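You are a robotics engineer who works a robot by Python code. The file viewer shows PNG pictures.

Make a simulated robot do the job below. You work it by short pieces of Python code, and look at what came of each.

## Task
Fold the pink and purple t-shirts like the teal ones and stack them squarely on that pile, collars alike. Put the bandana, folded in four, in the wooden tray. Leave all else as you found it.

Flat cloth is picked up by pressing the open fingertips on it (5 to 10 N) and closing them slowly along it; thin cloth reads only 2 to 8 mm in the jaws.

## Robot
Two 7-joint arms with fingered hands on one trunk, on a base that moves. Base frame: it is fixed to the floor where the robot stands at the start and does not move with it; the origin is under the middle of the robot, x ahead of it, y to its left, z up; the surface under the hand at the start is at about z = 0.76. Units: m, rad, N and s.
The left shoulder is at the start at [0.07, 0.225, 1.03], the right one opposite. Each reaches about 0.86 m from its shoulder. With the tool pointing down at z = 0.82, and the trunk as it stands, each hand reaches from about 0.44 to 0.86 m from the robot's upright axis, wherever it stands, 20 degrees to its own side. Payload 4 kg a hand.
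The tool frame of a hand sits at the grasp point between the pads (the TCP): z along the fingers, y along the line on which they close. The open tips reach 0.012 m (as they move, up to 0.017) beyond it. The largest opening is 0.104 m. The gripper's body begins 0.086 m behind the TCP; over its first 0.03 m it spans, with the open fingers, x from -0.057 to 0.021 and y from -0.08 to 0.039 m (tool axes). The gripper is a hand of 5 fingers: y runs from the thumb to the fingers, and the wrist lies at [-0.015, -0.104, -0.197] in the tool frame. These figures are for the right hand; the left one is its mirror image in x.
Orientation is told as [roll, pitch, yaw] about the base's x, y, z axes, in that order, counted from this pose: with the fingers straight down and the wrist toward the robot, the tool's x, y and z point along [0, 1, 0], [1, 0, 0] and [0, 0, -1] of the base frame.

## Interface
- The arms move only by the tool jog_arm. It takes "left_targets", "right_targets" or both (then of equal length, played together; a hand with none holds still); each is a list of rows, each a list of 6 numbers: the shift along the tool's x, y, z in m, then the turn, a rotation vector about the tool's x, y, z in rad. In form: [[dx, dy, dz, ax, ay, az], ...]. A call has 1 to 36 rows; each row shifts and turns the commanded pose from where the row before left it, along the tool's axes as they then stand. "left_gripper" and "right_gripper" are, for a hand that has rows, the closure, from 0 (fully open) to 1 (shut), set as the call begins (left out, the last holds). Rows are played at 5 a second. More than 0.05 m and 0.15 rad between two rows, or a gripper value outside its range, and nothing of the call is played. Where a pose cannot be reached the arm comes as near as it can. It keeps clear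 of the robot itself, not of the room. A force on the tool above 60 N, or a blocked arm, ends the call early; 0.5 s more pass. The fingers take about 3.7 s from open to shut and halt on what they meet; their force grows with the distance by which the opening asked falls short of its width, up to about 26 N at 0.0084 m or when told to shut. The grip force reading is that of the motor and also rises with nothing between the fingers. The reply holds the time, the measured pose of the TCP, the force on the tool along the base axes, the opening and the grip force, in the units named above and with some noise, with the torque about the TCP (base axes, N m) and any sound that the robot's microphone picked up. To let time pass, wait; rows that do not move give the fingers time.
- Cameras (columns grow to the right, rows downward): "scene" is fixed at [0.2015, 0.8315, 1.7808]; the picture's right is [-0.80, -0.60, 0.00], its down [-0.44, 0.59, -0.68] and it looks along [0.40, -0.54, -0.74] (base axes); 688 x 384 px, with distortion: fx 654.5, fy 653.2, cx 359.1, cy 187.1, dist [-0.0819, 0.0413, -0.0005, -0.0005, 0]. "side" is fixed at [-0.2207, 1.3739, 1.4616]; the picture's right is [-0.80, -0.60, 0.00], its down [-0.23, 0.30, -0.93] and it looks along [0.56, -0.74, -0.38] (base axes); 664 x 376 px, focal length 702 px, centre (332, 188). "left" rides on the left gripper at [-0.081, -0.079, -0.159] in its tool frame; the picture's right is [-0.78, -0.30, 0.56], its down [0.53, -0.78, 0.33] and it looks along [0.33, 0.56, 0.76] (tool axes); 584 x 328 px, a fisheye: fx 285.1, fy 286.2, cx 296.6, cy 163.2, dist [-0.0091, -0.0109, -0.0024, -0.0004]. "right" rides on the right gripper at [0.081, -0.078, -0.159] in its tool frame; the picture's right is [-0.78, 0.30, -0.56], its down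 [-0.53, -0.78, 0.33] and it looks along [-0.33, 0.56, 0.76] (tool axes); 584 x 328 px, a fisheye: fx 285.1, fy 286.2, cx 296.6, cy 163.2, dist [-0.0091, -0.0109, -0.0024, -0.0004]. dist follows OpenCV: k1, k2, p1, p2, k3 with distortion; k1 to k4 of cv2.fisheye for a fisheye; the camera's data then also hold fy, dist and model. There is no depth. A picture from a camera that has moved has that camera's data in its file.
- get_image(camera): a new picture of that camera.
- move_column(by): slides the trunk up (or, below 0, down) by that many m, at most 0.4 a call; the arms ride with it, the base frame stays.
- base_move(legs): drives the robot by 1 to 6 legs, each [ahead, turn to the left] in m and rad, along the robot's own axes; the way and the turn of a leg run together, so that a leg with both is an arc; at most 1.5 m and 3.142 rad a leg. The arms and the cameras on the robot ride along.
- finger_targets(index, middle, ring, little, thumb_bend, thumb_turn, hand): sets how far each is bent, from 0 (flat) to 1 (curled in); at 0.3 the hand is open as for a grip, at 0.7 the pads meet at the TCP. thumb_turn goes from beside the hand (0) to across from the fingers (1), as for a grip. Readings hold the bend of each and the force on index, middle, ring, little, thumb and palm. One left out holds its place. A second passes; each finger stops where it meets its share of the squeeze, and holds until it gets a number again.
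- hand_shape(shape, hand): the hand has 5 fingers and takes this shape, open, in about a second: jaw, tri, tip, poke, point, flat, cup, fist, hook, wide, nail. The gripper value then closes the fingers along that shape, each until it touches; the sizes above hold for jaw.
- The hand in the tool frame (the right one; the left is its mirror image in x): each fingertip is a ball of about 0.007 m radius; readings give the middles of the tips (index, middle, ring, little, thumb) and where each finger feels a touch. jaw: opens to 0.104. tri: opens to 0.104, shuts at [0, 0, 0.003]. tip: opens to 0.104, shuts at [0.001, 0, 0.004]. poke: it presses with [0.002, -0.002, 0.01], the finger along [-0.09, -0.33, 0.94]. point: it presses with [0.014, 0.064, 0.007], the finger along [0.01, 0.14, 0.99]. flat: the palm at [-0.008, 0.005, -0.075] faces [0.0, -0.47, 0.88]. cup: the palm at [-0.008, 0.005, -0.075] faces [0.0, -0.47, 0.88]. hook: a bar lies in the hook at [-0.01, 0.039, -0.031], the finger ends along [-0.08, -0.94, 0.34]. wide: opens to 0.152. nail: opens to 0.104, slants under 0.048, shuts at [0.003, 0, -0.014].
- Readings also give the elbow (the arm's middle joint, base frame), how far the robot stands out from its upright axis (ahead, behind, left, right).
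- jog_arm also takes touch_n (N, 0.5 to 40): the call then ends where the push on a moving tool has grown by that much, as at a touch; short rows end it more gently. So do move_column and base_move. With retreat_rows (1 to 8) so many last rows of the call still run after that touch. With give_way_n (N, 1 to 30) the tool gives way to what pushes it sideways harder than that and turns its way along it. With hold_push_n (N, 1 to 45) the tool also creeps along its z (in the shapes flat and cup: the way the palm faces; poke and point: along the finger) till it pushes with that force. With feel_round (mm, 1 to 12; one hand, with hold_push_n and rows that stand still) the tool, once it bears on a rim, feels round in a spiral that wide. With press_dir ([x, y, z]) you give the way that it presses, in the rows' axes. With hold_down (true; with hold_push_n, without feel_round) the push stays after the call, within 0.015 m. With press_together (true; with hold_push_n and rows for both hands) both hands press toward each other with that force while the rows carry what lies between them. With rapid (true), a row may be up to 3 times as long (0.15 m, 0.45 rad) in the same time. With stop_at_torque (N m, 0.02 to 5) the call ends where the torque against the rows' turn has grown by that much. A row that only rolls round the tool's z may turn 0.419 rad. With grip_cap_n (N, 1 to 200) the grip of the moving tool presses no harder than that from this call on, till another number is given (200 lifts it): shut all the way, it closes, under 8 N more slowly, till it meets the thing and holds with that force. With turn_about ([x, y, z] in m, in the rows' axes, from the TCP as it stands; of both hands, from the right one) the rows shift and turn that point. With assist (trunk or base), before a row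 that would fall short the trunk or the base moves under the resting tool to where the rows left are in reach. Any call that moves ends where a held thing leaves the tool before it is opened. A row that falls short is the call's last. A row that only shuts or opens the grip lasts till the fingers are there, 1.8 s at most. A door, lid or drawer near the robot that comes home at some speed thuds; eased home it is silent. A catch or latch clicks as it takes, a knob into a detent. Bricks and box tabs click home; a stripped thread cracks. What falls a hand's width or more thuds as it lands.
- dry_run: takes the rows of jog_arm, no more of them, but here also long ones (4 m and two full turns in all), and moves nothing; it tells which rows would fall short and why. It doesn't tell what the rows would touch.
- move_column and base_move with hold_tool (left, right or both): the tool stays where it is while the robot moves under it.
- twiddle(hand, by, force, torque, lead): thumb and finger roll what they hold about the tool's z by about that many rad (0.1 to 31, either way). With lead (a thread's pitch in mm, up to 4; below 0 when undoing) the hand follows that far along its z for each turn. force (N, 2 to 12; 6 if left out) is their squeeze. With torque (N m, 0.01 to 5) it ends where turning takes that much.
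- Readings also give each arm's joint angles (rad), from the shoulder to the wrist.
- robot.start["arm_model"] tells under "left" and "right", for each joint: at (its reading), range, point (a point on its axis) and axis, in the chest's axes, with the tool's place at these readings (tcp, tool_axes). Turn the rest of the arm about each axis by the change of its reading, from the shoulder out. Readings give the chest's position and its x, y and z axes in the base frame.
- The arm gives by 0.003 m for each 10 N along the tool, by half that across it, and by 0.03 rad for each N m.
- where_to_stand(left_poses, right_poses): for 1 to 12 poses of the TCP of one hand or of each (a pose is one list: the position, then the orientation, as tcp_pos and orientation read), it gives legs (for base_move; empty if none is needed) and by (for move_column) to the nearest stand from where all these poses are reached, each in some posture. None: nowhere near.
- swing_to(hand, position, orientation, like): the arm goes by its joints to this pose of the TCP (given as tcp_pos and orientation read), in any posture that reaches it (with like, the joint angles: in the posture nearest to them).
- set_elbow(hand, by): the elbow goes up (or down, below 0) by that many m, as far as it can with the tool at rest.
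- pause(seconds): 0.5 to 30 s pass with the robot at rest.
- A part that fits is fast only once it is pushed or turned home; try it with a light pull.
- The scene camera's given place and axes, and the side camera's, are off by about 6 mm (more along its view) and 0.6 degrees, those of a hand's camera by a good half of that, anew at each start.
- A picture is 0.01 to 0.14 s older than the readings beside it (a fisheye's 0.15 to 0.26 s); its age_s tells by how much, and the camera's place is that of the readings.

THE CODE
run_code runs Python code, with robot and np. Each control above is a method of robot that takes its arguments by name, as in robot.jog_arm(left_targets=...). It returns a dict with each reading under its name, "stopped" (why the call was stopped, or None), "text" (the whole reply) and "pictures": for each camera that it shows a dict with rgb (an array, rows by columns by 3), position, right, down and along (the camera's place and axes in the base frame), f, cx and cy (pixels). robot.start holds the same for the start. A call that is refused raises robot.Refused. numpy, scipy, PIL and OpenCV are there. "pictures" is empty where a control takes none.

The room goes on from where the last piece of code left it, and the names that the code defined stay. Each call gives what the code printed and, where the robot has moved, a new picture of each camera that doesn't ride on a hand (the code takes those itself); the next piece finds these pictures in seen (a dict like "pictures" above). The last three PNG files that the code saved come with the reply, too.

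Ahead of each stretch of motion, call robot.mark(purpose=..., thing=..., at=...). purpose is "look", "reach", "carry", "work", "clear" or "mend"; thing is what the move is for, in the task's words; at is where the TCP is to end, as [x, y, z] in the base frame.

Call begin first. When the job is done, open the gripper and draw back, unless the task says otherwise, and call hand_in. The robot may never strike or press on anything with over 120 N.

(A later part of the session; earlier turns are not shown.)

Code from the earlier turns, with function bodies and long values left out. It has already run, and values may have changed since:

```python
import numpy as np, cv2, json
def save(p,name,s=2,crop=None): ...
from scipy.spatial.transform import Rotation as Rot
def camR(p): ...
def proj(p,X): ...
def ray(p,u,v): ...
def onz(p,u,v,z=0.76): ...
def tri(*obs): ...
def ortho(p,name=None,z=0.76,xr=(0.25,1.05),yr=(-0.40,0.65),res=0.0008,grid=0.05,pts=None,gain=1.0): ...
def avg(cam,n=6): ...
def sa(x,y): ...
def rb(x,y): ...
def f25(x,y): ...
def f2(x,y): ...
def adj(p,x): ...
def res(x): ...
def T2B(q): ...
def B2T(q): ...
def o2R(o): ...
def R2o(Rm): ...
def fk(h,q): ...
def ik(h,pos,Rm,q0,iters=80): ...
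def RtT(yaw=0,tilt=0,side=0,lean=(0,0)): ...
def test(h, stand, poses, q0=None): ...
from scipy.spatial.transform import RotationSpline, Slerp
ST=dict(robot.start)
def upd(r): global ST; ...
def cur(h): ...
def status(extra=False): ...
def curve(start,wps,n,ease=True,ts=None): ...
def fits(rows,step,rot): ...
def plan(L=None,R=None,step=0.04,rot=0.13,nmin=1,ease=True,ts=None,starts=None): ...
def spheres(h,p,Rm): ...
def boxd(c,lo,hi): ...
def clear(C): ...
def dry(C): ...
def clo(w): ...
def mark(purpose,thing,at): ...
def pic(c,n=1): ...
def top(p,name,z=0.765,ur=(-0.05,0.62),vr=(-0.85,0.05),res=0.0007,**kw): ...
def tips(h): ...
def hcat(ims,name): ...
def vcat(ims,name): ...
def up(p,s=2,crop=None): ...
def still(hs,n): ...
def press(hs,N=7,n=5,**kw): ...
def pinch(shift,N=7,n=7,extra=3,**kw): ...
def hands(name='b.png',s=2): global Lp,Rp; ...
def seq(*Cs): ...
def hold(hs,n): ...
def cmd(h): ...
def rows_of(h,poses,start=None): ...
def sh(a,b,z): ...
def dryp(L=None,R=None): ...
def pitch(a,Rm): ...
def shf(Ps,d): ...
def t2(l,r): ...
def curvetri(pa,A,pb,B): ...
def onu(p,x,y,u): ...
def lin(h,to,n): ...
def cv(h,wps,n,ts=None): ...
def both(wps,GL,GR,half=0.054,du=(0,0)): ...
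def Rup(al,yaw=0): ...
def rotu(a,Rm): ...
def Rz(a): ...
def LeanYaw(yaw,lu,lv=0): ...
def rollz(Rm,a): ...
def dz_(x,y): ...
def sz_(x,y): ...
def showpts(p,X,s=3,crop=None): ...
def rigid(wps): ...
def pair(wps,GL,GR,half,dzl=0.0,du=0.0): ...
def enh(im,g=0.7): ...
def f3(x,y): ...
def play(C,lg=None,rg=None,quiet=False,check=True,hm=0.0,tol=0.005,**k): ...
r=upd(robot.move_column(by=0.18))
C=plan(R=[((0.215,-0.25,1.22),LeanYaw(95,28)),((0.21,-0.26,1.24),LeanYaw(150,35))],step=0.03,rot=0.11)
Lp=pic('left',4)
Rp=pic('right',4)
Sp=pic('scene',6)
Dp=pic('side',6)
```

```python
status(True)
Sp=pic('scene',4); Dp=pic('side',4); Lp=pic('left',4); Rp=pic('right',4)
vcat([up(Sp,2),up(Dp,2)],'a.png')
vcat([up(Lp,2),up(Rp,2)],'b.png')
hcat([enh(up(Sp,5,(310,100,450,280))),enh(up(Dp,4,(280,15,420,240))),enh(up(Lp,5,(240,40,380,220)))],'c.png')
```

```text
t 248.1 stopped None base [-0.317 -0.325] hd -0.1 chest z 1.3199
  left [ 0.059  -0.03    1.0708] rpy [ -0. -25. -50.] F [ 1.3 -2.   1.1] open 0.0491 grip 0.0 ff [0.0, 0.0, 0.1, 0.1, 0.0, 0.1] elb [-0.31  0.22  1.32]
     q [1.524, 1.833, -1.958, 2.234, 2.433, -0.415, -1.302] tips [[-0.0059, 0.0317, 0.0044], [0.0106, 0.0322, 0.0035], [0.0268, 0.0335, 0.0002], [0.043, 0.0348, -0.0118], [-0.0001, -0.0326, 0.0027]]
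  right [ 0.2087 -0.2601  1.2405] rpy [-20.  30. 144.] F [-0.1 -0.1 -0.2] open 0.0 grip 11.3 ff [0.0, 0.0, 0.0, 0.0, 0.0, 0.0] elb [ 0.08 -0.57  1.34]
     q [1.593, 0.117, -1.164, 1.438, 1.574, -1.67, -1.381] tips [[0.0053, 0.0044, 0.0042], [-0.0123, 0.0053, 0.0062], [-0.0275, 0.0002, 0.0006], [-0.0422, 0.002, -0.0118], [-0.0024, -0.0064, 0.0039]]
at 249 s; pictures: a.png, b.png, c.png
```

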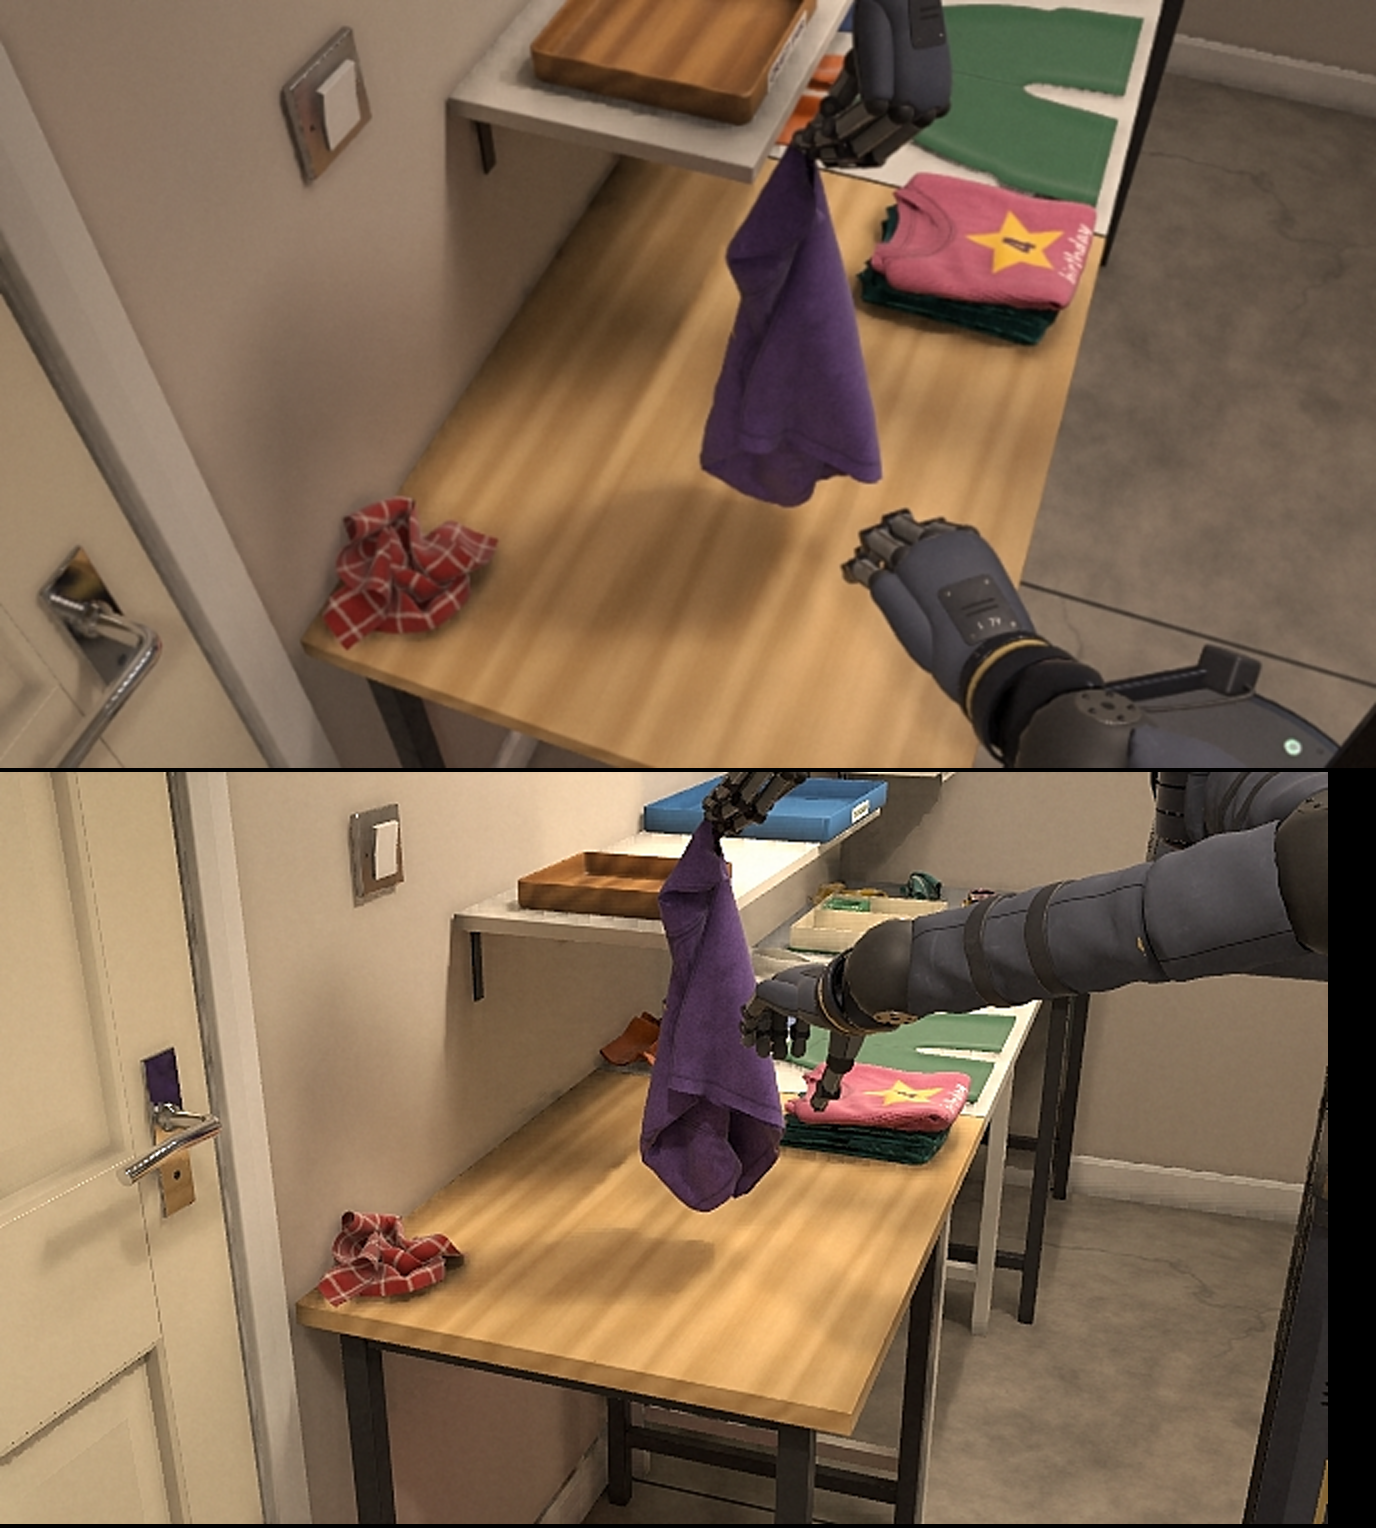

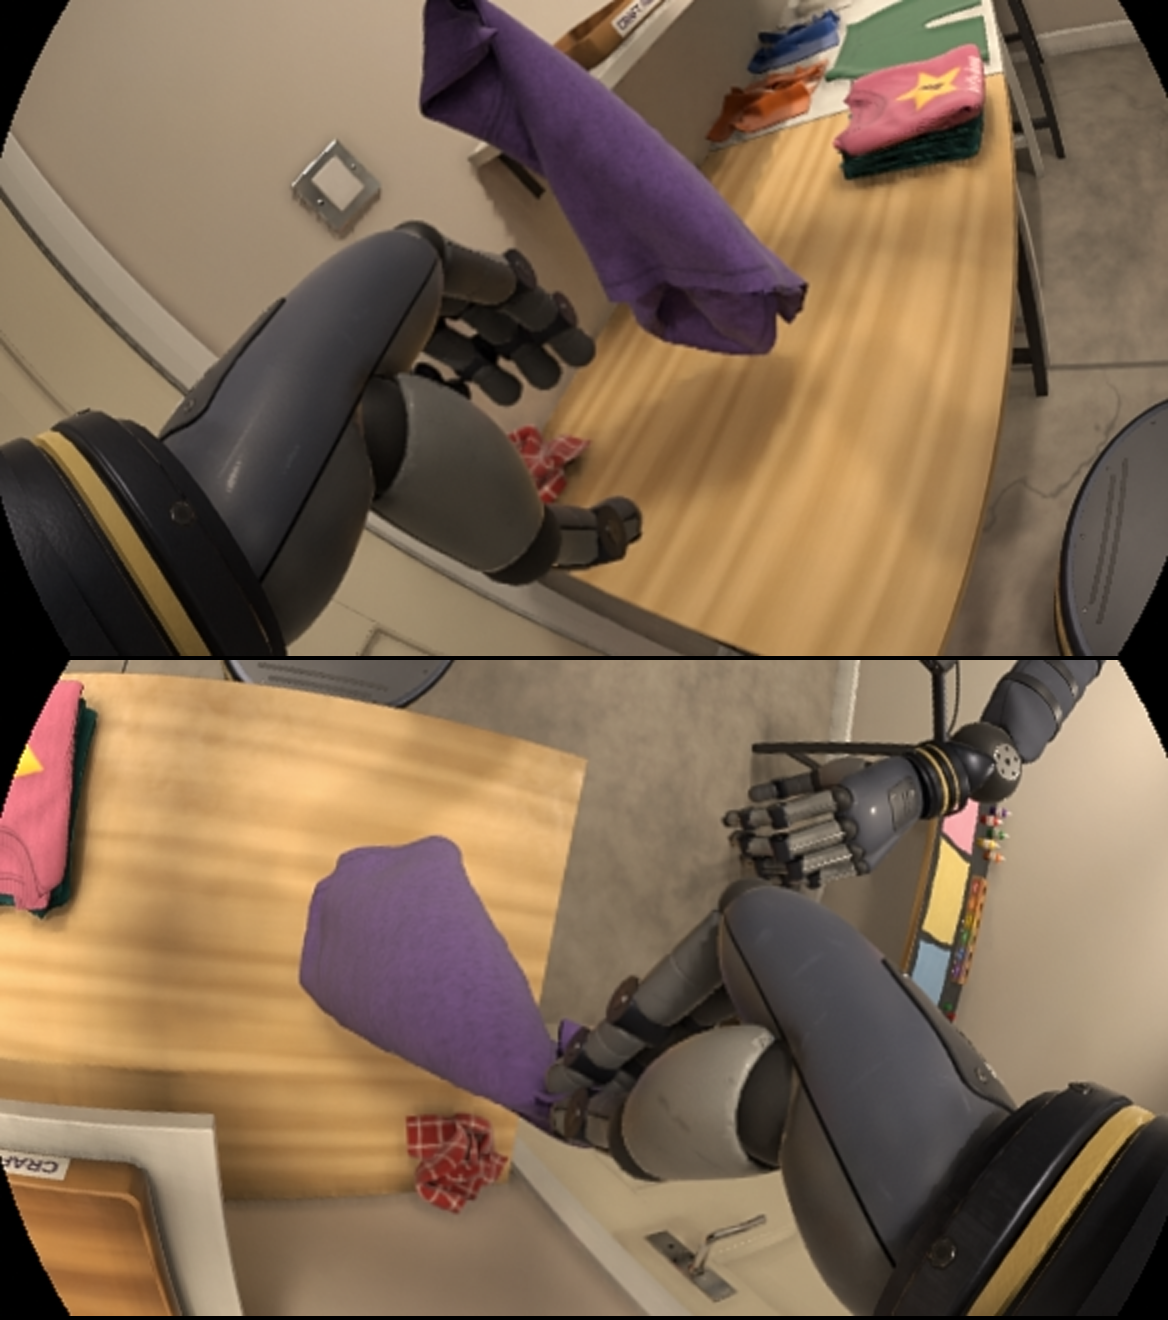

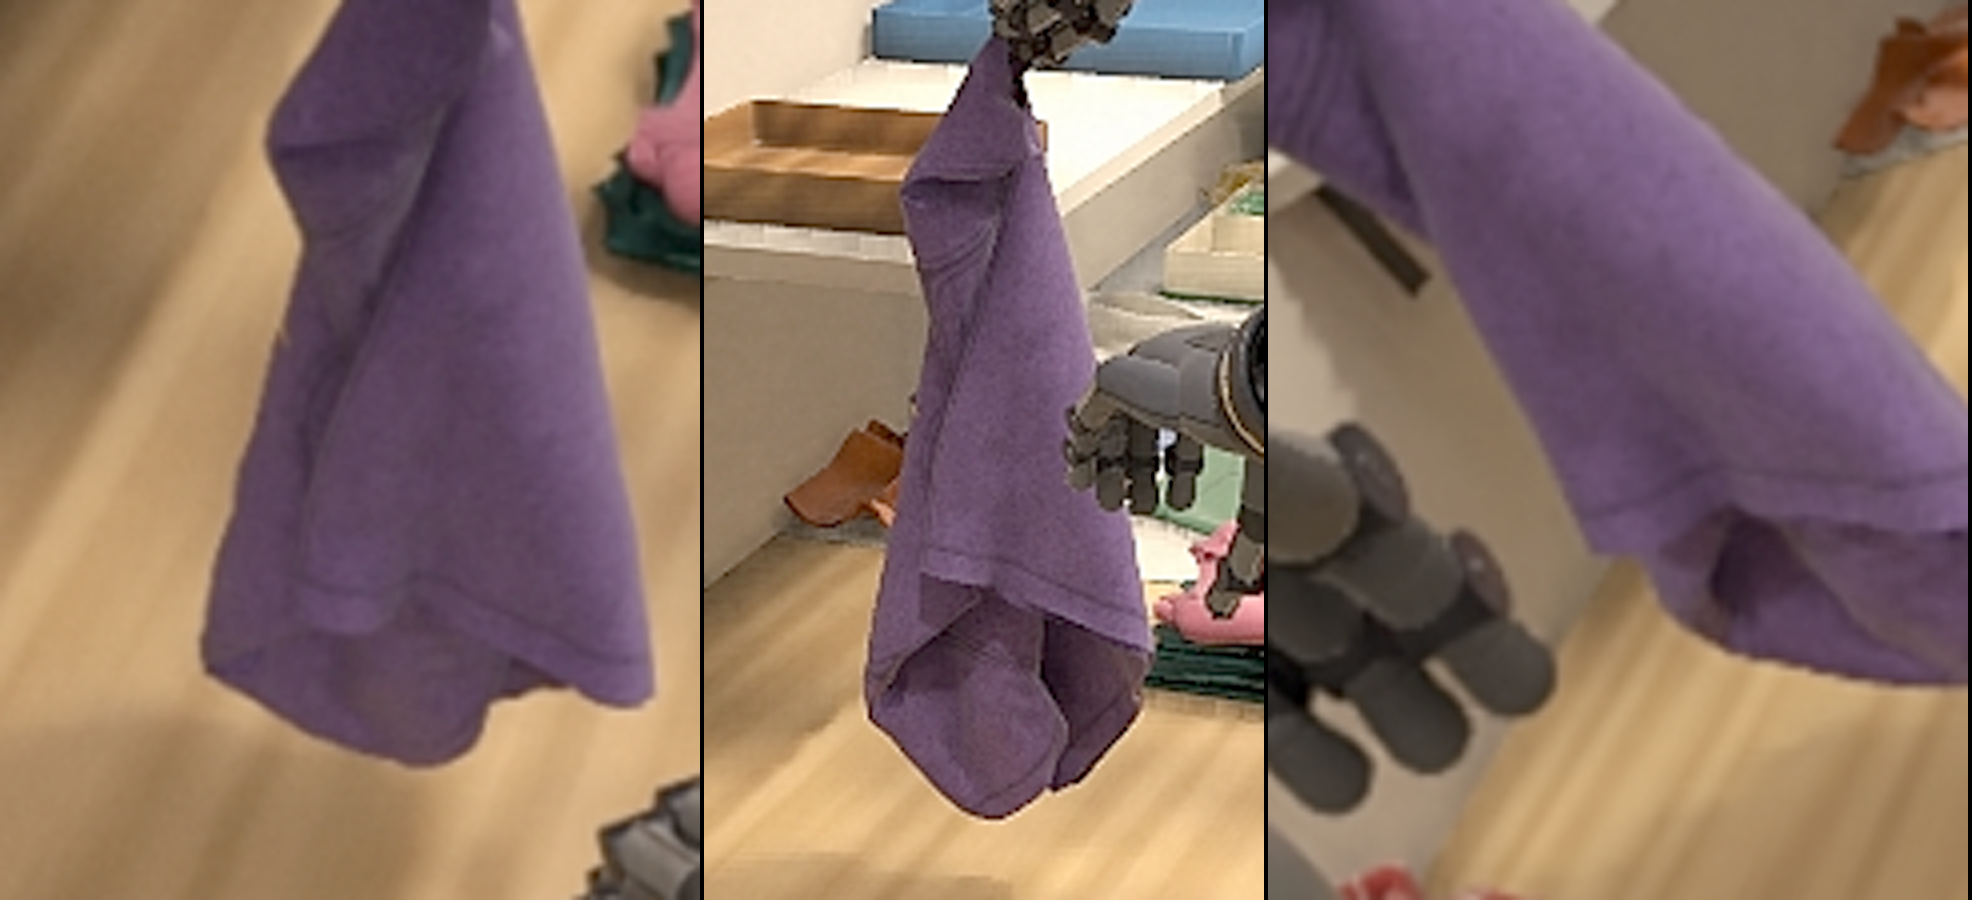

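```python
def cp(x,y,crop,s): return ((x+0.5)/s-0.5+crop[0],(y+0.5)/s-0.5+crop[1])
cS=(310,100);cD=(280,15);cL=(240,40)
def t3(s=None,d=None,l=None):
    o=[]
    if s: o.append((Sp,)+cp(*s,cS,5))
    if d: o.append((Dp,)+cp(d[0]-704,d[1],cD,4))
    if l: o.append((Lp,)+cp(l[0]-1268,l[1],cL,5))
    return tri(*o)
print('C2',t3((297,622),(920,573),(1592,553)))
print('C2 SD',t3((297,622),(920,573)), 'DL',t3(None,(920,573),(1592,553)))
print('hem2',t3((420,600),(1010,595),(1735,510)))
print('hem3',t3((650,700),(1147,655),None))
print('side up',t3((310,470),(932,440),None))
print('side up2',t3((440,110),(1018,175),None))
print('low',t3((430,765),(995,818),None))
print('left bulge',t3((205,665),(868,705),None))
hcat([enh(up(Sp,10,(350,190,420,260)),0.6),enh(up(Dp,10,(315,125,385,195)),0.6),enh(up(Lp,10,(285,115,345,185)),0.6)],'c.png')
```

```text
C2 (array([ 0.2429, -0.1779,  0.9844]), [0.0027, 0.0025, 0.0043])
C2 SD (array([ 0.2424, -0.1758,  0.9831]), [0.0013, 0.0013]) DL (array([ 0.2475, -0.1832,  0.9825]), [0.0025, 0.0025])
hem2 (array([ 0.2102, -0.2096,  0.9677]), [0.0013, 0.0046, 0.0035])
hem3 (array([ 0.1354, -0.2209,  0.937 ]), [0.0011, 0.0011])
side up (array([ 0.239 , -0.1796,  1.0523]), [0.0001, 0.0001])
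side up2 (array([ 0.21  , -0.21  ,  1.1803]), [0.0038, 0.0038])
low (array([ 0.2231, -0.2555,  0.8164]), [0.0065, 0.0065])
left bulge (array([ 0.2908, -0.2212,  0.8865]), [0.0002, 0.0002])
at 249 s; pictures: none, as the robot has not moved
```

```python
import os; print(os.getcwd())
hcat([enh(up(Sp,9,(350,190,420,260)),0.6),enh(up(Dp,9,(315,125,385,195)),0.6),enh(up(Lp,9,(285,115,345,185)),0.6)],'z1.png')
print(robot.start['arm_model']['left'])
```

```text
/workdir/runs/start0
{'at': [0.16476, 1.22313, 0.50231, 2.15583, 1.30935, -1.73416, 0.39287], 'range': [[-1.15192, 2.96706], [-0.40143, 2.56563], [-2.56563, 2.56563], [0.03491, 2.51327], [-2.86234, 2.86234], [-2.00713, 2.00713], [-3.00197, 3.00197]], 'point': [[0.0698, 0.1548, 0.0001], [0.0698, 0.2248, 0.0001], [0.0754, 0.3179, -0.0331], [0.1041, 0.5384, -0.0989], [0.1761, 0.5179, -0.0308], [0.3085, 0.4373, 0.112], [0.3416, 0.4373, 0.0682]], 'axis': [[0.0, -1.0, -0.0001], [0.9864, 0.0, 0.1641], [-0.0559, -0.9402, 0.3359], [0.6101, -0.2985, -0.734], [-0.6281, 0.3826, -0.6776], [-0.309, -0.9218, -0.234], [-0.6025, -0.0006, 0.7981]], 'slides': [False, False, False, False, False, False, False], 'tcp': [0.413, 0.4226, -0.0852], 'tool_axes': [[0.0038, 1.0, 0.0036], [1.0, -0.0038, 0.0009], [0.0009, 0.0036, -1.0]]}
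at 249 s; pictures: z1.png
```

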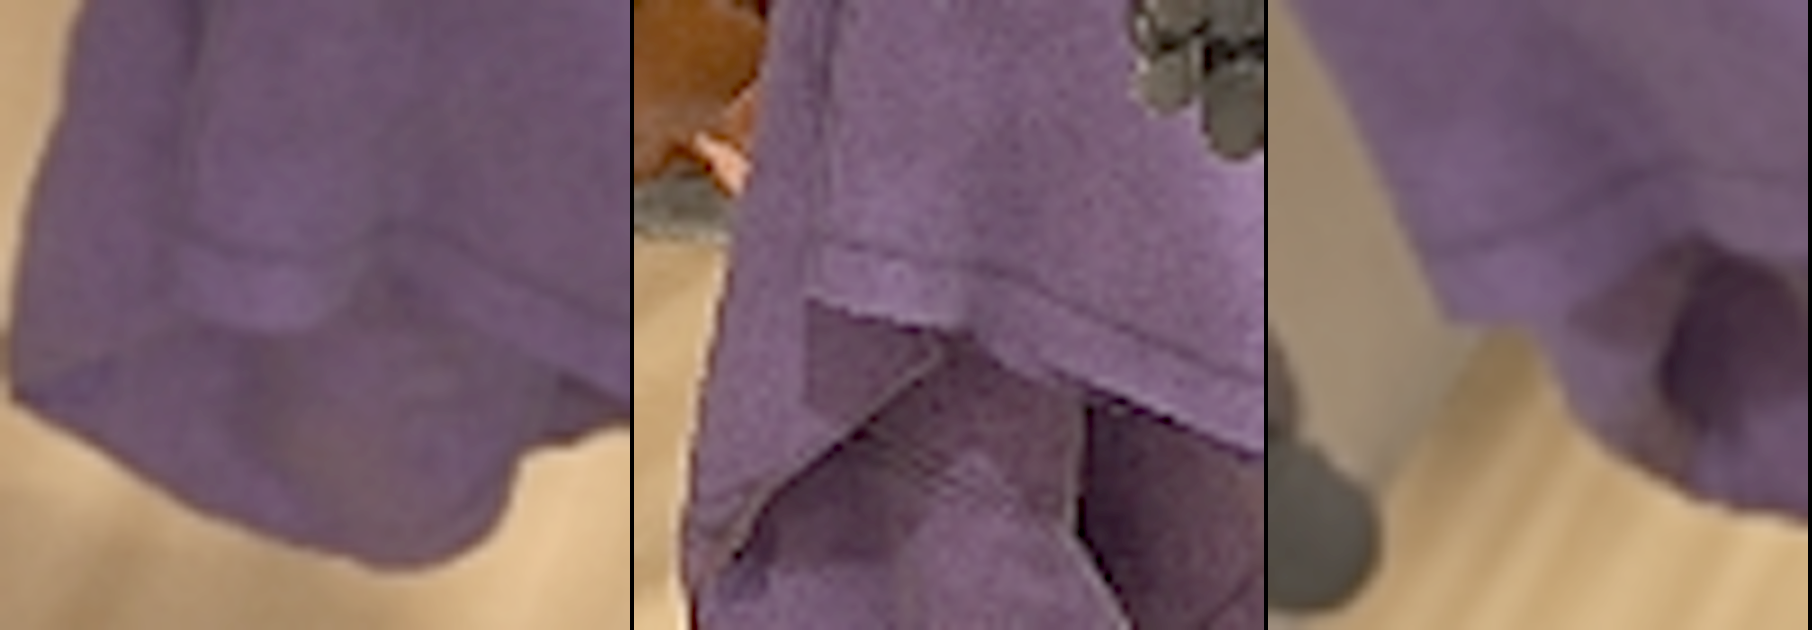

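```python
def Rzy(z,y):
    z=np.array(z,float); z/=np.linalg.norm(z); y=np.array(y,float); y-=z*(y@z); y/=np.linalg.norm(y); return np.stack([np.cross(y,z),y,z],1)
def side_R(az,dn):  # left hand: fingers along azimuth az (deg from +u), dipping dn; fingers on the ccw side
    a,d=np.radians([az,dn]); return Rzy([np.cos(a)*np.cos(d),np.sin(a)*np.cos(d),-np.sin(d)],[-np.sin(a),np.cos(a),0])
o=[(Sp,)+cp(305,330,(350,190),9),(Dp,)+cp(326,333,(315,125),9)]
print('mid',tri(*o))
print('inner edge',tri((Sp,)+cp(130,345,(350,190),9),(Dp,)+cp(810-634,470,(315,125),9)))
for az in (-100,-112,-125):
  for dn in (10,25):
    Rg=side_R(az,dn); G=np.array([0.228,-0.188,1.002])
    C=plan(L=[((0.17,-0.04,1.04),Slerp([0,1],Rot.from_matrix([cur('left')[1],Rg]))(0.6).as_matrix()),(G-0.07*Rg[:,2],Rg),(G,Rg)])
    print(az,dn,len(C['left']),clear({**C,'right':[cur('right')]*len(C['left'])}),dryp(C['left'])[:400])
```

```text
mid (array([ 0.2165, -0.1889,  0.9739]), [0.0045, 0.0045])
inner edge (array([ 0.2584, -0.2092,  0.9277]), [0.0028, 0.0028])
-100 10 17 {'left': {'shelf': np.float64(0.212), 'wall': np.float64(0.272), 'table': np.float64(0.2)}, 'right': {'shelf': np.float64(0.239), 'wall': np.float64(0.368), 'table': np.float64(0.467)}, 'hands': np.float64(0.178)} left hand would fall short: row 6, 7, 8, 9, 10, 11, 12, 13, 14, 15, 16, 17 (row 6: joint 5 at its end (1 is at the shoulder); short by 0.014 m and 0.105 rad; another posture of the arm reaches the last pose; with assist the robot looks for a place from which the rows are in reach)
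-100 25 15 {'left': {'shelf': np.float64(0.209), 'wall': np.float64(0.273), 'table': np.float64(0.212)}, 'right': {'shelf': np.float64(0.239), 'wall': np.float64(0.368), 'table': np.float64(0.467)}, 'hands': np.float64(0.137)} every row is in reach
-112 10 17 {'left': {'shelf': np.float64(0.202), 'wall': np.float64(0.252), 'table': np.float64(0.2)}, 'right': {'shelf': np.float64(0.239), 'wall': np.float64(0.368), 'table': np.float64(0.467)}, 'hands': np.float64(0.178)} every row is in reach
-112 25 14 {'left': {'shelf': np.float64(0.198), 'wall': np.float64(0.254), 'table': np.float64(0.212)}, 'right': {'shelf': np.float64(0.239), 'wall': np.float64(0.368), 'table': np.float64(0.467)}, 'hands': np.float64(0.148)} every row is in reach
-125 10 17 {'left': {'shelf': np.float64(0.189), 'wall': np.float64(0.228), 'table': np.float64(0.2)}, 'right': {'shelf': np.float64(0.239), 'wall': np.float64(0.368), 'table': np.float64(0.467)}, 'hands': np.float64(0.178)} every row is in reach
-125 25 15 {'left': {'shelf': np.float64(0.185), 'wall': np.float64(0.233), 'table': np.float64(0.212)}, 'right': {'shelf': np.float64(0.239), 'wall': np.float64(0.368), 'table': np.float64(0.467)}, 'hands': np.float64(0.158)} every row is in reach
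at 249 s; pictures: scene, side
```

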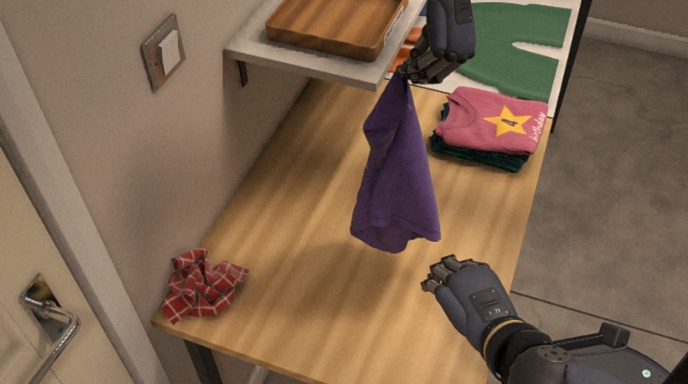

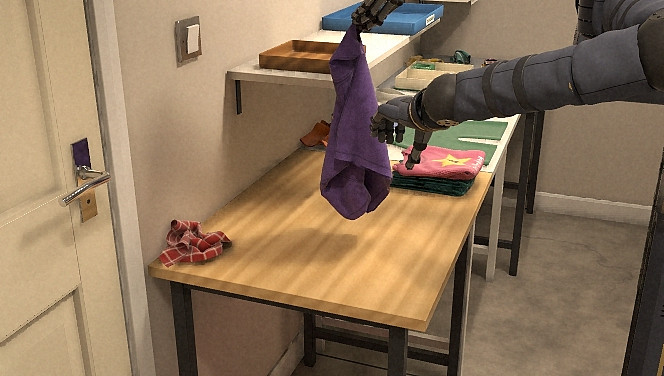

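```python
Rg=side_R(-125,20); G=np.array([0.230,-0.186,1.002])
mark('reach','purple t-shirt hem corner',G)
C=plan(L=[((0.18,-0.05,1.045),Slerp([0,1],Rot.from_matrix([cur('left')[1],Rg]))(0.6).as_matrix()),(G-0.075*Rg[:,2],Rg),(G-0.04*Rg[:,2],Rg)])
play(C,lg=clo(0.046)); status(True)
Sp=pic('scene',3); Dp=pic('side',3); Lp=pic('left',3)
def dots(p,s,crop,pts,g=0.7):
    im=enh(up(p,s,crop),g).copy()
    for q in pts:
        x,y=proj(p,np.array(q,float)); cv2.circle(im,(int((x+0.5-crop[0])*s),int((y+0.5-crop[1])*s)),4,(0,255,0),-1)
    return im
P=[G,(0.243,-0.178,0.984)]
vcat([dots(Lp,3,(100,0,584,328),P),np.hstack([dots(Sp,5,(310,160,450,280),P),dots(Dp,5,(280,90,420,210),P)])],'z2.png')
```

```text
t 252.5 stopped None base [-0.317 -0.325] hd -0.1 chest z 1.3189
  left [ 0.2519 -0.1553  1.0162] rpy [-69.   0. -35.] F [ 2.7 -2.7  3.4] open 0.0464 grip 0.0 ff [0.1, 0.0, 0.0, 0.0, 0.1, 0.0] elb [-0.01  0.09  1.18]
  right [ 0.2087 -0.2597  1.2408] rpy [-20.  30. 144.] F [-0.6 -0.6 -0.2] open 0.0 grip 11.7 ff [0.1, 0.1, 0.0, 0.0, 0.0, 0.0] elb [ 0.08 -0.57  1.34]
t 252.5 stopped None base [-0.317 -0.325] hd -0.1 chest z 1.3189
  left [ 0.2519 -0.1553  1.0162] rpy [-69.   0. -35.] F [ 2.7 -2.7  3.4] open 0.0464 grip 0.0 ff [0.1, 0.0, 0.0, 0.0, 0.1, 0.0] elb [-0.01  0.09  1.18]
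     q [1.014, 0.674, -1.297, 0.855, 2.669, -1.258, -0.497] tips [[-0.0058, 0.0292, 0.0042], [0.0112, 0.0298, 0.0038], [0.0268, 0.0309, -0.0005], [0.043, 0.0334, -0.0126], [-0.0003, -0.0313, 0.0028]]
  right [ 0.2087 -0.2597  1.2408] rpy [-20.  30. 144.] F [-0.6 -0.6 -0.2] open 0.0 grip 11.7 ff [0.1, 0.1, 0.0, 0.0, 0.0, 0.0] elb [ 0.08 -0.57  1.34]
     q [1.595, 0.117, -1.162, 1.436, 1.576, -1.672, -1.379] tips [[0.0053, 0.0044, 0.0042], [-0.0123, 0.0053, 0.0062], [-0.0275, 0.0002, 0.0006], [-0.0422, 0.002, -0.0118], [-0.0024, -0.0064, 0.0039]]
at 253 s; pictures: scene, side, z2.png
```

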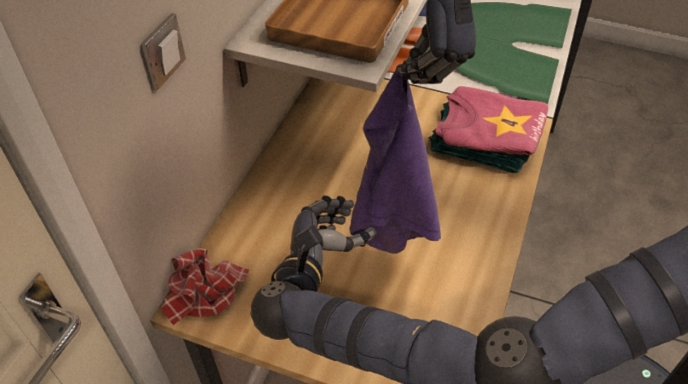

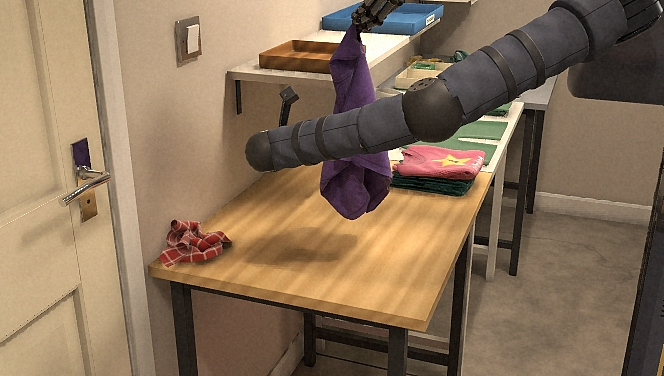

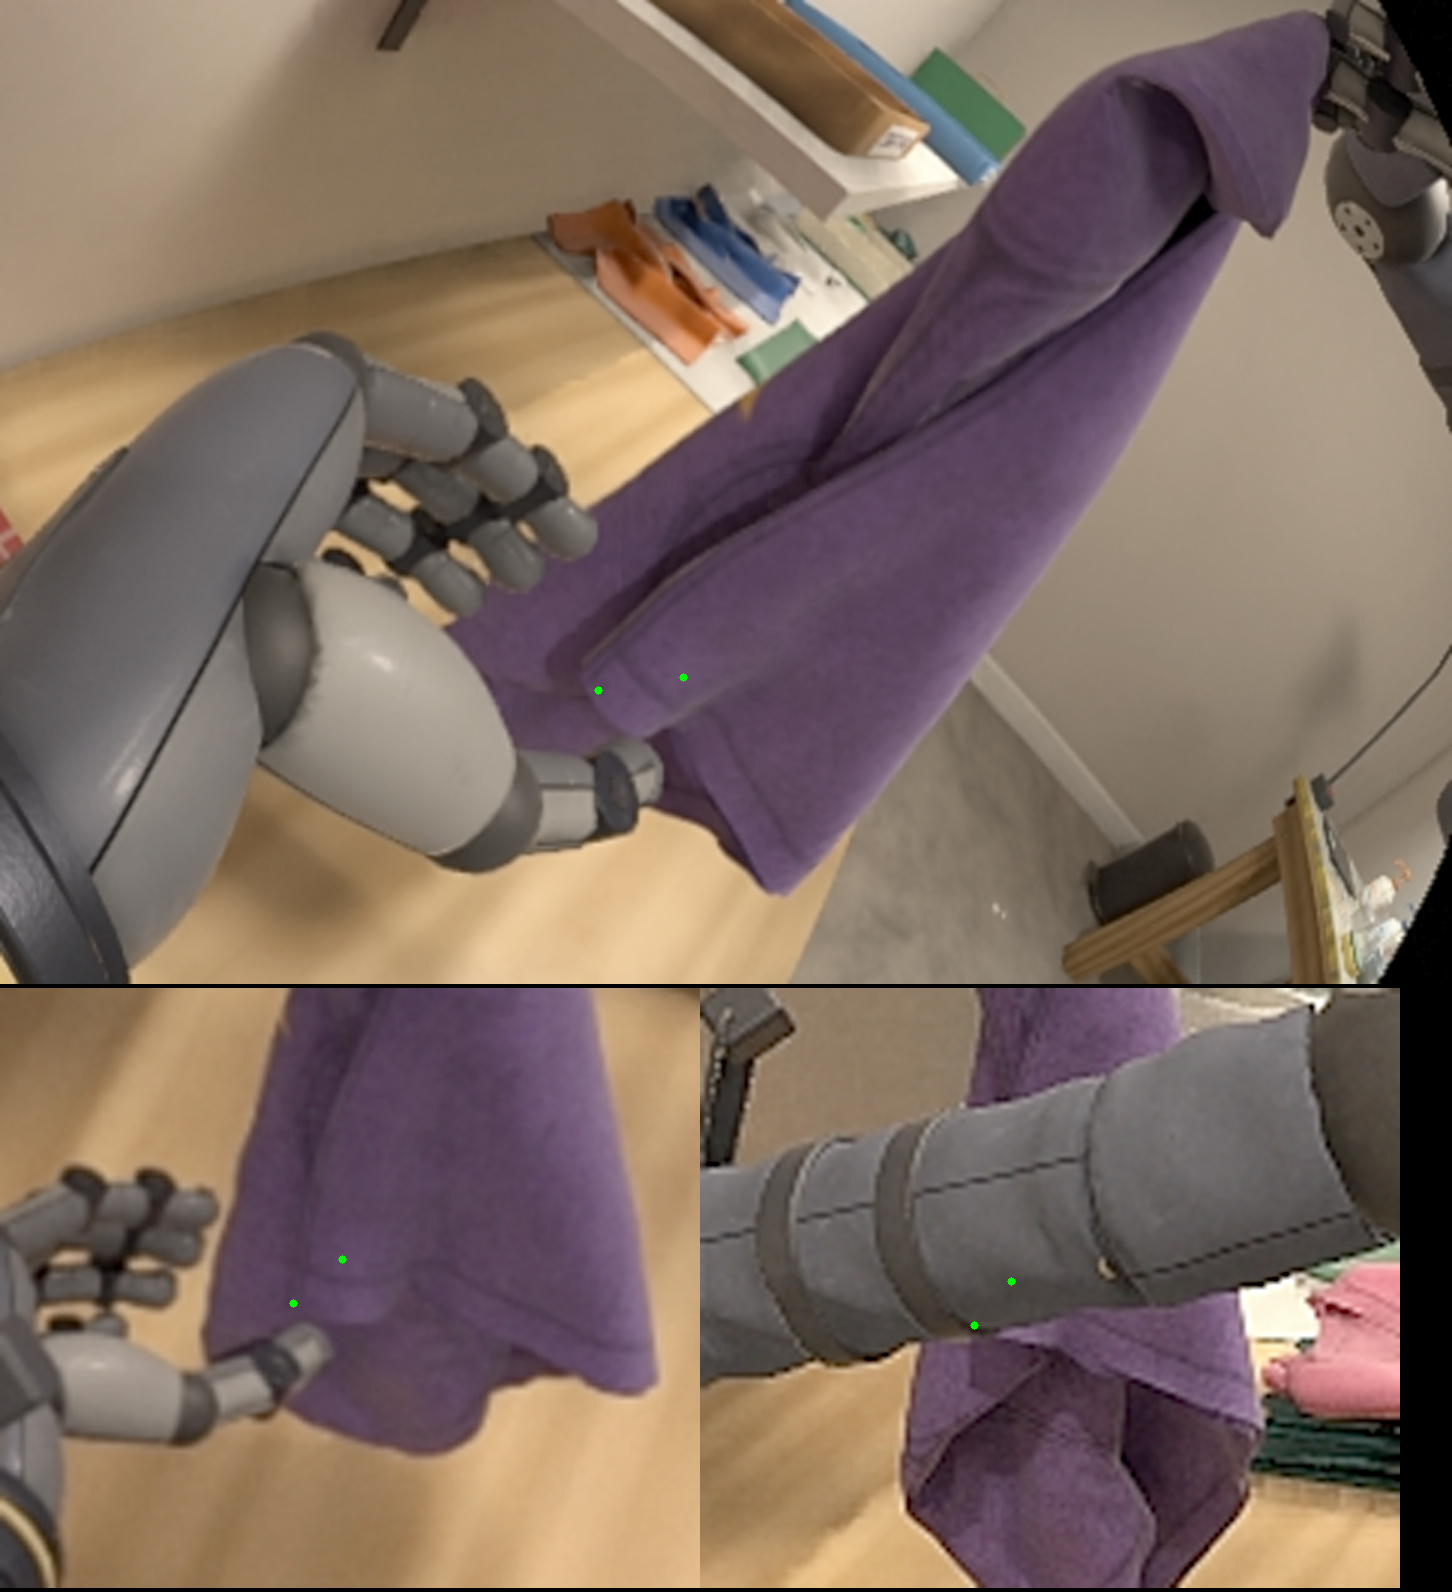

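```python
X,e=tri((Lp,)+cp(580,672,(100,0),3),(Sp,369.0,224.0)); print(X,e)
G2=G+0.7*(X-np.array([0.243,-0.178,0.984])); G2[2]=max(G2[2],1.002); print(G2)
assert np.linalg.norm(G2-G)<0.015
play(seq({'left':lin('left',(G2,Rg),3)}),quiet=True)
play(hold(['left'],9),lg=1.0,check=False); status(True)
Sp=pic('scene',2); Lp=pic('left',2)
hcat([enh(up(Lp,4,(200,100,440,328))),enh(up(Sp,6,(310,150,450,280)))],'z1.png')
```

```text
[ 0.2478 -0.193   0.9655] [0.0029, 0.0029]
[ 0.23336 -0.1965   1.002  ]
t 258.3 stopped None base [-0.317 -0.325] hd -0.1 chest z 1.3184
  left [ 0.234  -0.1963  1.0021] rpy [-70.  -0. -35.] F [ 0.7 -1.   3.1] open 0.0 grip 26.0 ff [0.1, 0.0, 0.0, 0.0, 0.0, 0.0] elb [-0.03  0.09  1.15]
  right [ 0.2093 -0.2605  1.2404] rpy [-20.  30. 144.] F [-0.3 -1.2  0.2] open 0.0 grip 12.0 ff [0.1, 0.0, 0.1, 0.0, 0.1, 0.0] elb [ 0.08 -0.57  1.34]
t 258.3 stopped None base [-0.317 -0.325] hd -0.1 chest z 1.3184
  left [ 0.234  -0.1963  1.0021] rpy [-70.  -0. -35.] F [ 0.7 -1.   3.1] open 0.0 grip 26.0 ff [0.1, 0.0, 0.0, 0.0, 0.0, 0.0] elb [-0.03  0.09  1.15]
     q [0.867, 0.651, -1.094, 1.0, 2.494, -1.169, -0.412] tips [[-0.006, 0.0047, 0.0037], [0.0131, -0.0012, 0.0035], [0.0275, -0.0005, 0.0001], [0.0418, 0.0004, -0.0119], [-0.0003, -0.0068, 0.0041]]
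  right [ 0.2093 -0.2605  1.2404] rpy [-20.  30. 144.] F [-0.3 -1.2  0.2] open 0.0 grip 12.0 ff [0.1, 0.0, 0.1, 0.0, 0.1, 0.0] elb [ 0.08 -0.57  1.34]
     q [1.595, 0.117, -1.161, 1.436, 1.576, -1.672, -1.381] tips [[0.0053, 0.0044, 0.0042], [-0.0123, 0.0053, 0.0062], [-0.0275, 0.0002, 0.0006], [-0.0422, 0.002, -0.0118], [-0.0024, -0.0064, 0.0039]]
at 258 s; pictures: scene, side, z1.png
```

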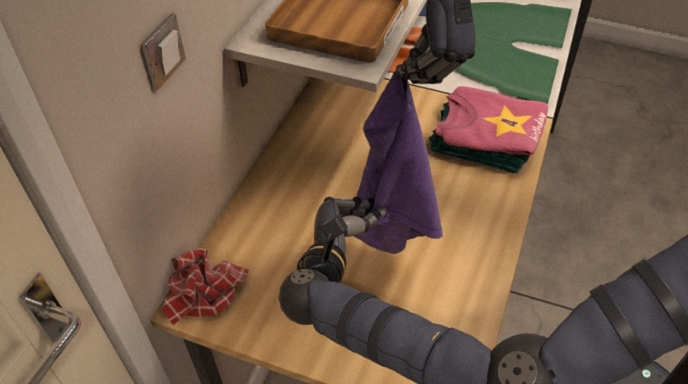

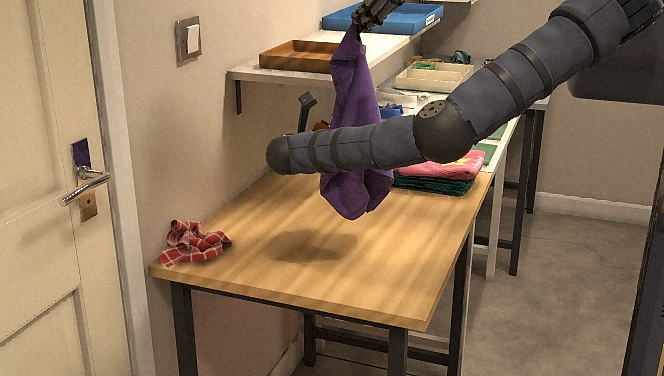

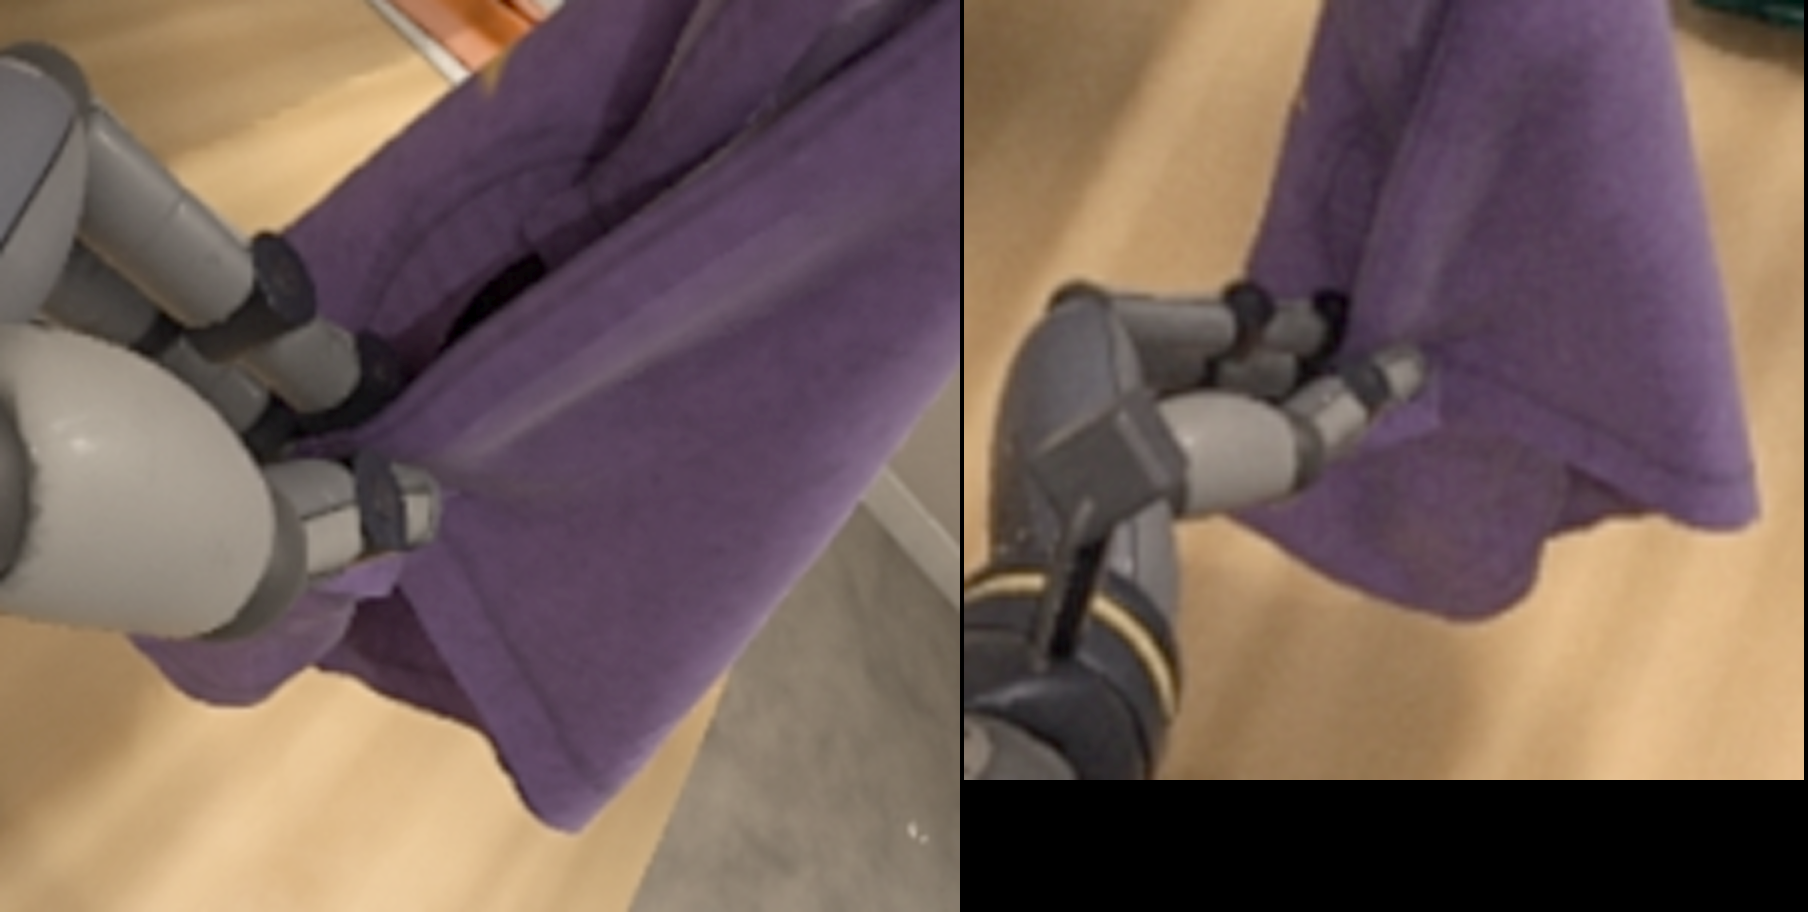

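```python
def side_RR(az,dn):  # right hand hug pose
    a,d=np.radians([az,dn]); return Rzy([np.cos(a)*np.cos(d),np.sin(a)*np.cos(d),-np.sin(d)],[np.sin(a),-np.cos(a),0])
def mid(Ra,Rb,s): return Slerp([0,1],Rot.from_matrix([Ra,Rb]))(s).as_matrix()
RLf=RtT(-95,65); Rl0=cur('left')[1]; Rr0=cur('right')[1]
for Rr1 in (LeanYaw(100,20),RtT(85,25)):
    C1=plan(L=[((0.255,-0.175,1.10),mid(Rl0,RLf,0.4)),((0.24,-0.19,1.25),mid(Rl0,RLf,0.85))],R=[((0.10,-0.30,1.19),mid(Rr0,Rr1,0.5)),((0.08,-0.32,1.12),Rr1)])
    print(len(C1['left']),clear(C1),max(np.linalg.norm(a[0]-b[0]) for a,b in zip(C1['left'],C1['right'])))
    C2=plan(L=[((0.20,-0.22,1.38),RLf)],R=[((0.04,-0.42,1.10),RtT(65,35)),((0.06,-0.47,1.08),mid(RtT(65,35),side_RR(70,30),0.6))],starts={h:C1[h][-1] for h in C1})
    print(len(C2['left']),clear(C2)); print(dryp(C1['left']+C2['left'],C1['right']+C2['right']))
```

```text
12 {'left': {'shelf': np.float64(0.178), 'wall': np.float64(0.249), 'table': np.float64(0.22)}, 'right': {'shelf': np.float64(0.231), 'wall': np.float64(0.383), 'table': np.float64(0.37)}, 'hands': np.float64(0.176)} 0.24372115213907886
19 {'left': {'shelf': np.float64(0.271), 'wall': np.float64(0.279), 'table': np.float64(0.441)}, 'right': {'shelf': np.float64(0.179), 'wall': np.float64(0.467), 'table': np.float64(0.318)}, 'hands': np.float64(0.194)}
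every row is in reach
15 {'left': {'shelf': np.float64(0.178), 'wall': np.float64(0.248), 'table': np.float64(0.218)}, 'right': {'shelf': np.float64(0.199), 'wall': np.float64(0.378), 'table': np.float64(0.372)}, 'hands': np.float64(0.168)} 0.24372115213907886
14 {'left': {'shelf': np.float64(0.272), 'wall': np.float64(0.279), 'table': np.float64(0.443)}, 'right': {'shelf': np.float64(0.179), 'wall': np.float64(0.467), 'table': np.float64(0.318)}, 'hands': np.float64(0.199)}
every row is in reach
at 258 s; pictures: scene, side
```

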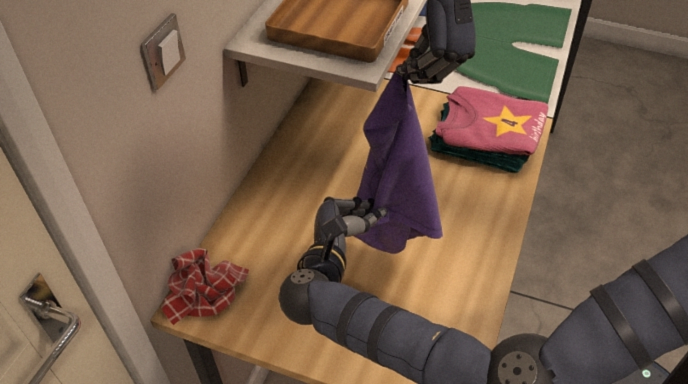

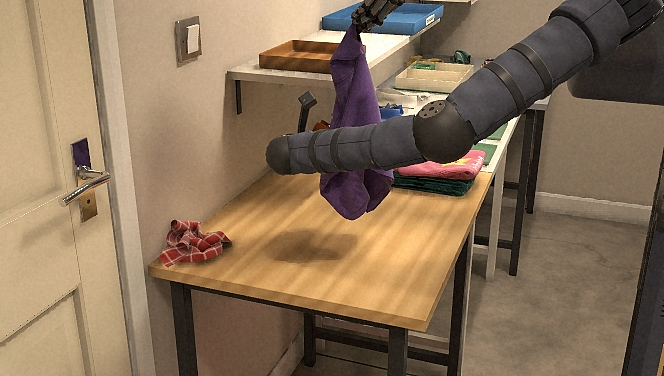

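```python
Rr1=LeanYaw(95,20)
mark('work','purple t-shirt: hang it by its hem',(0.24,-0.19,1.25))
C1=plan(L=[((0.255,-0.175,1.10),mid(Rl0,RLf,0.4)),((0.24,-0.19,1.26),mid(Rl0,RLf,0.85))],R=[((0.10,-0.30,1.19),mid(Rr0,Rr1,0.5)),((0.08,-0.32,1.14),Rr1)])
play(C1); hands()
```

```text
t 261.2 stopped None base [-0.317 -0.325] hd -0.1 chest z 1.3194
  left [ 0.2399 -0.1918  1.2604] rpy [-25. -60. -71.] F [ 0.9 -1.9  0.1] open 0.0 grip 25.9 ff [0.0, 0.0, 0.1, 0.1, 0.0, 0.0] elb [-0.02  0.09  1.16]
  right [ 0.0799 -0.3212  1.141 ] rpy [-20.   2.  95.] F [-1.5  0.2  1. ] open 0.0 grip 11.4 ff [0.0, 0.0, 0.1, 0.0, 0.0, 0.1] elb [ 0.02 -0.71  1.22]
at 261 s; pictures: scene, side, b.png
```

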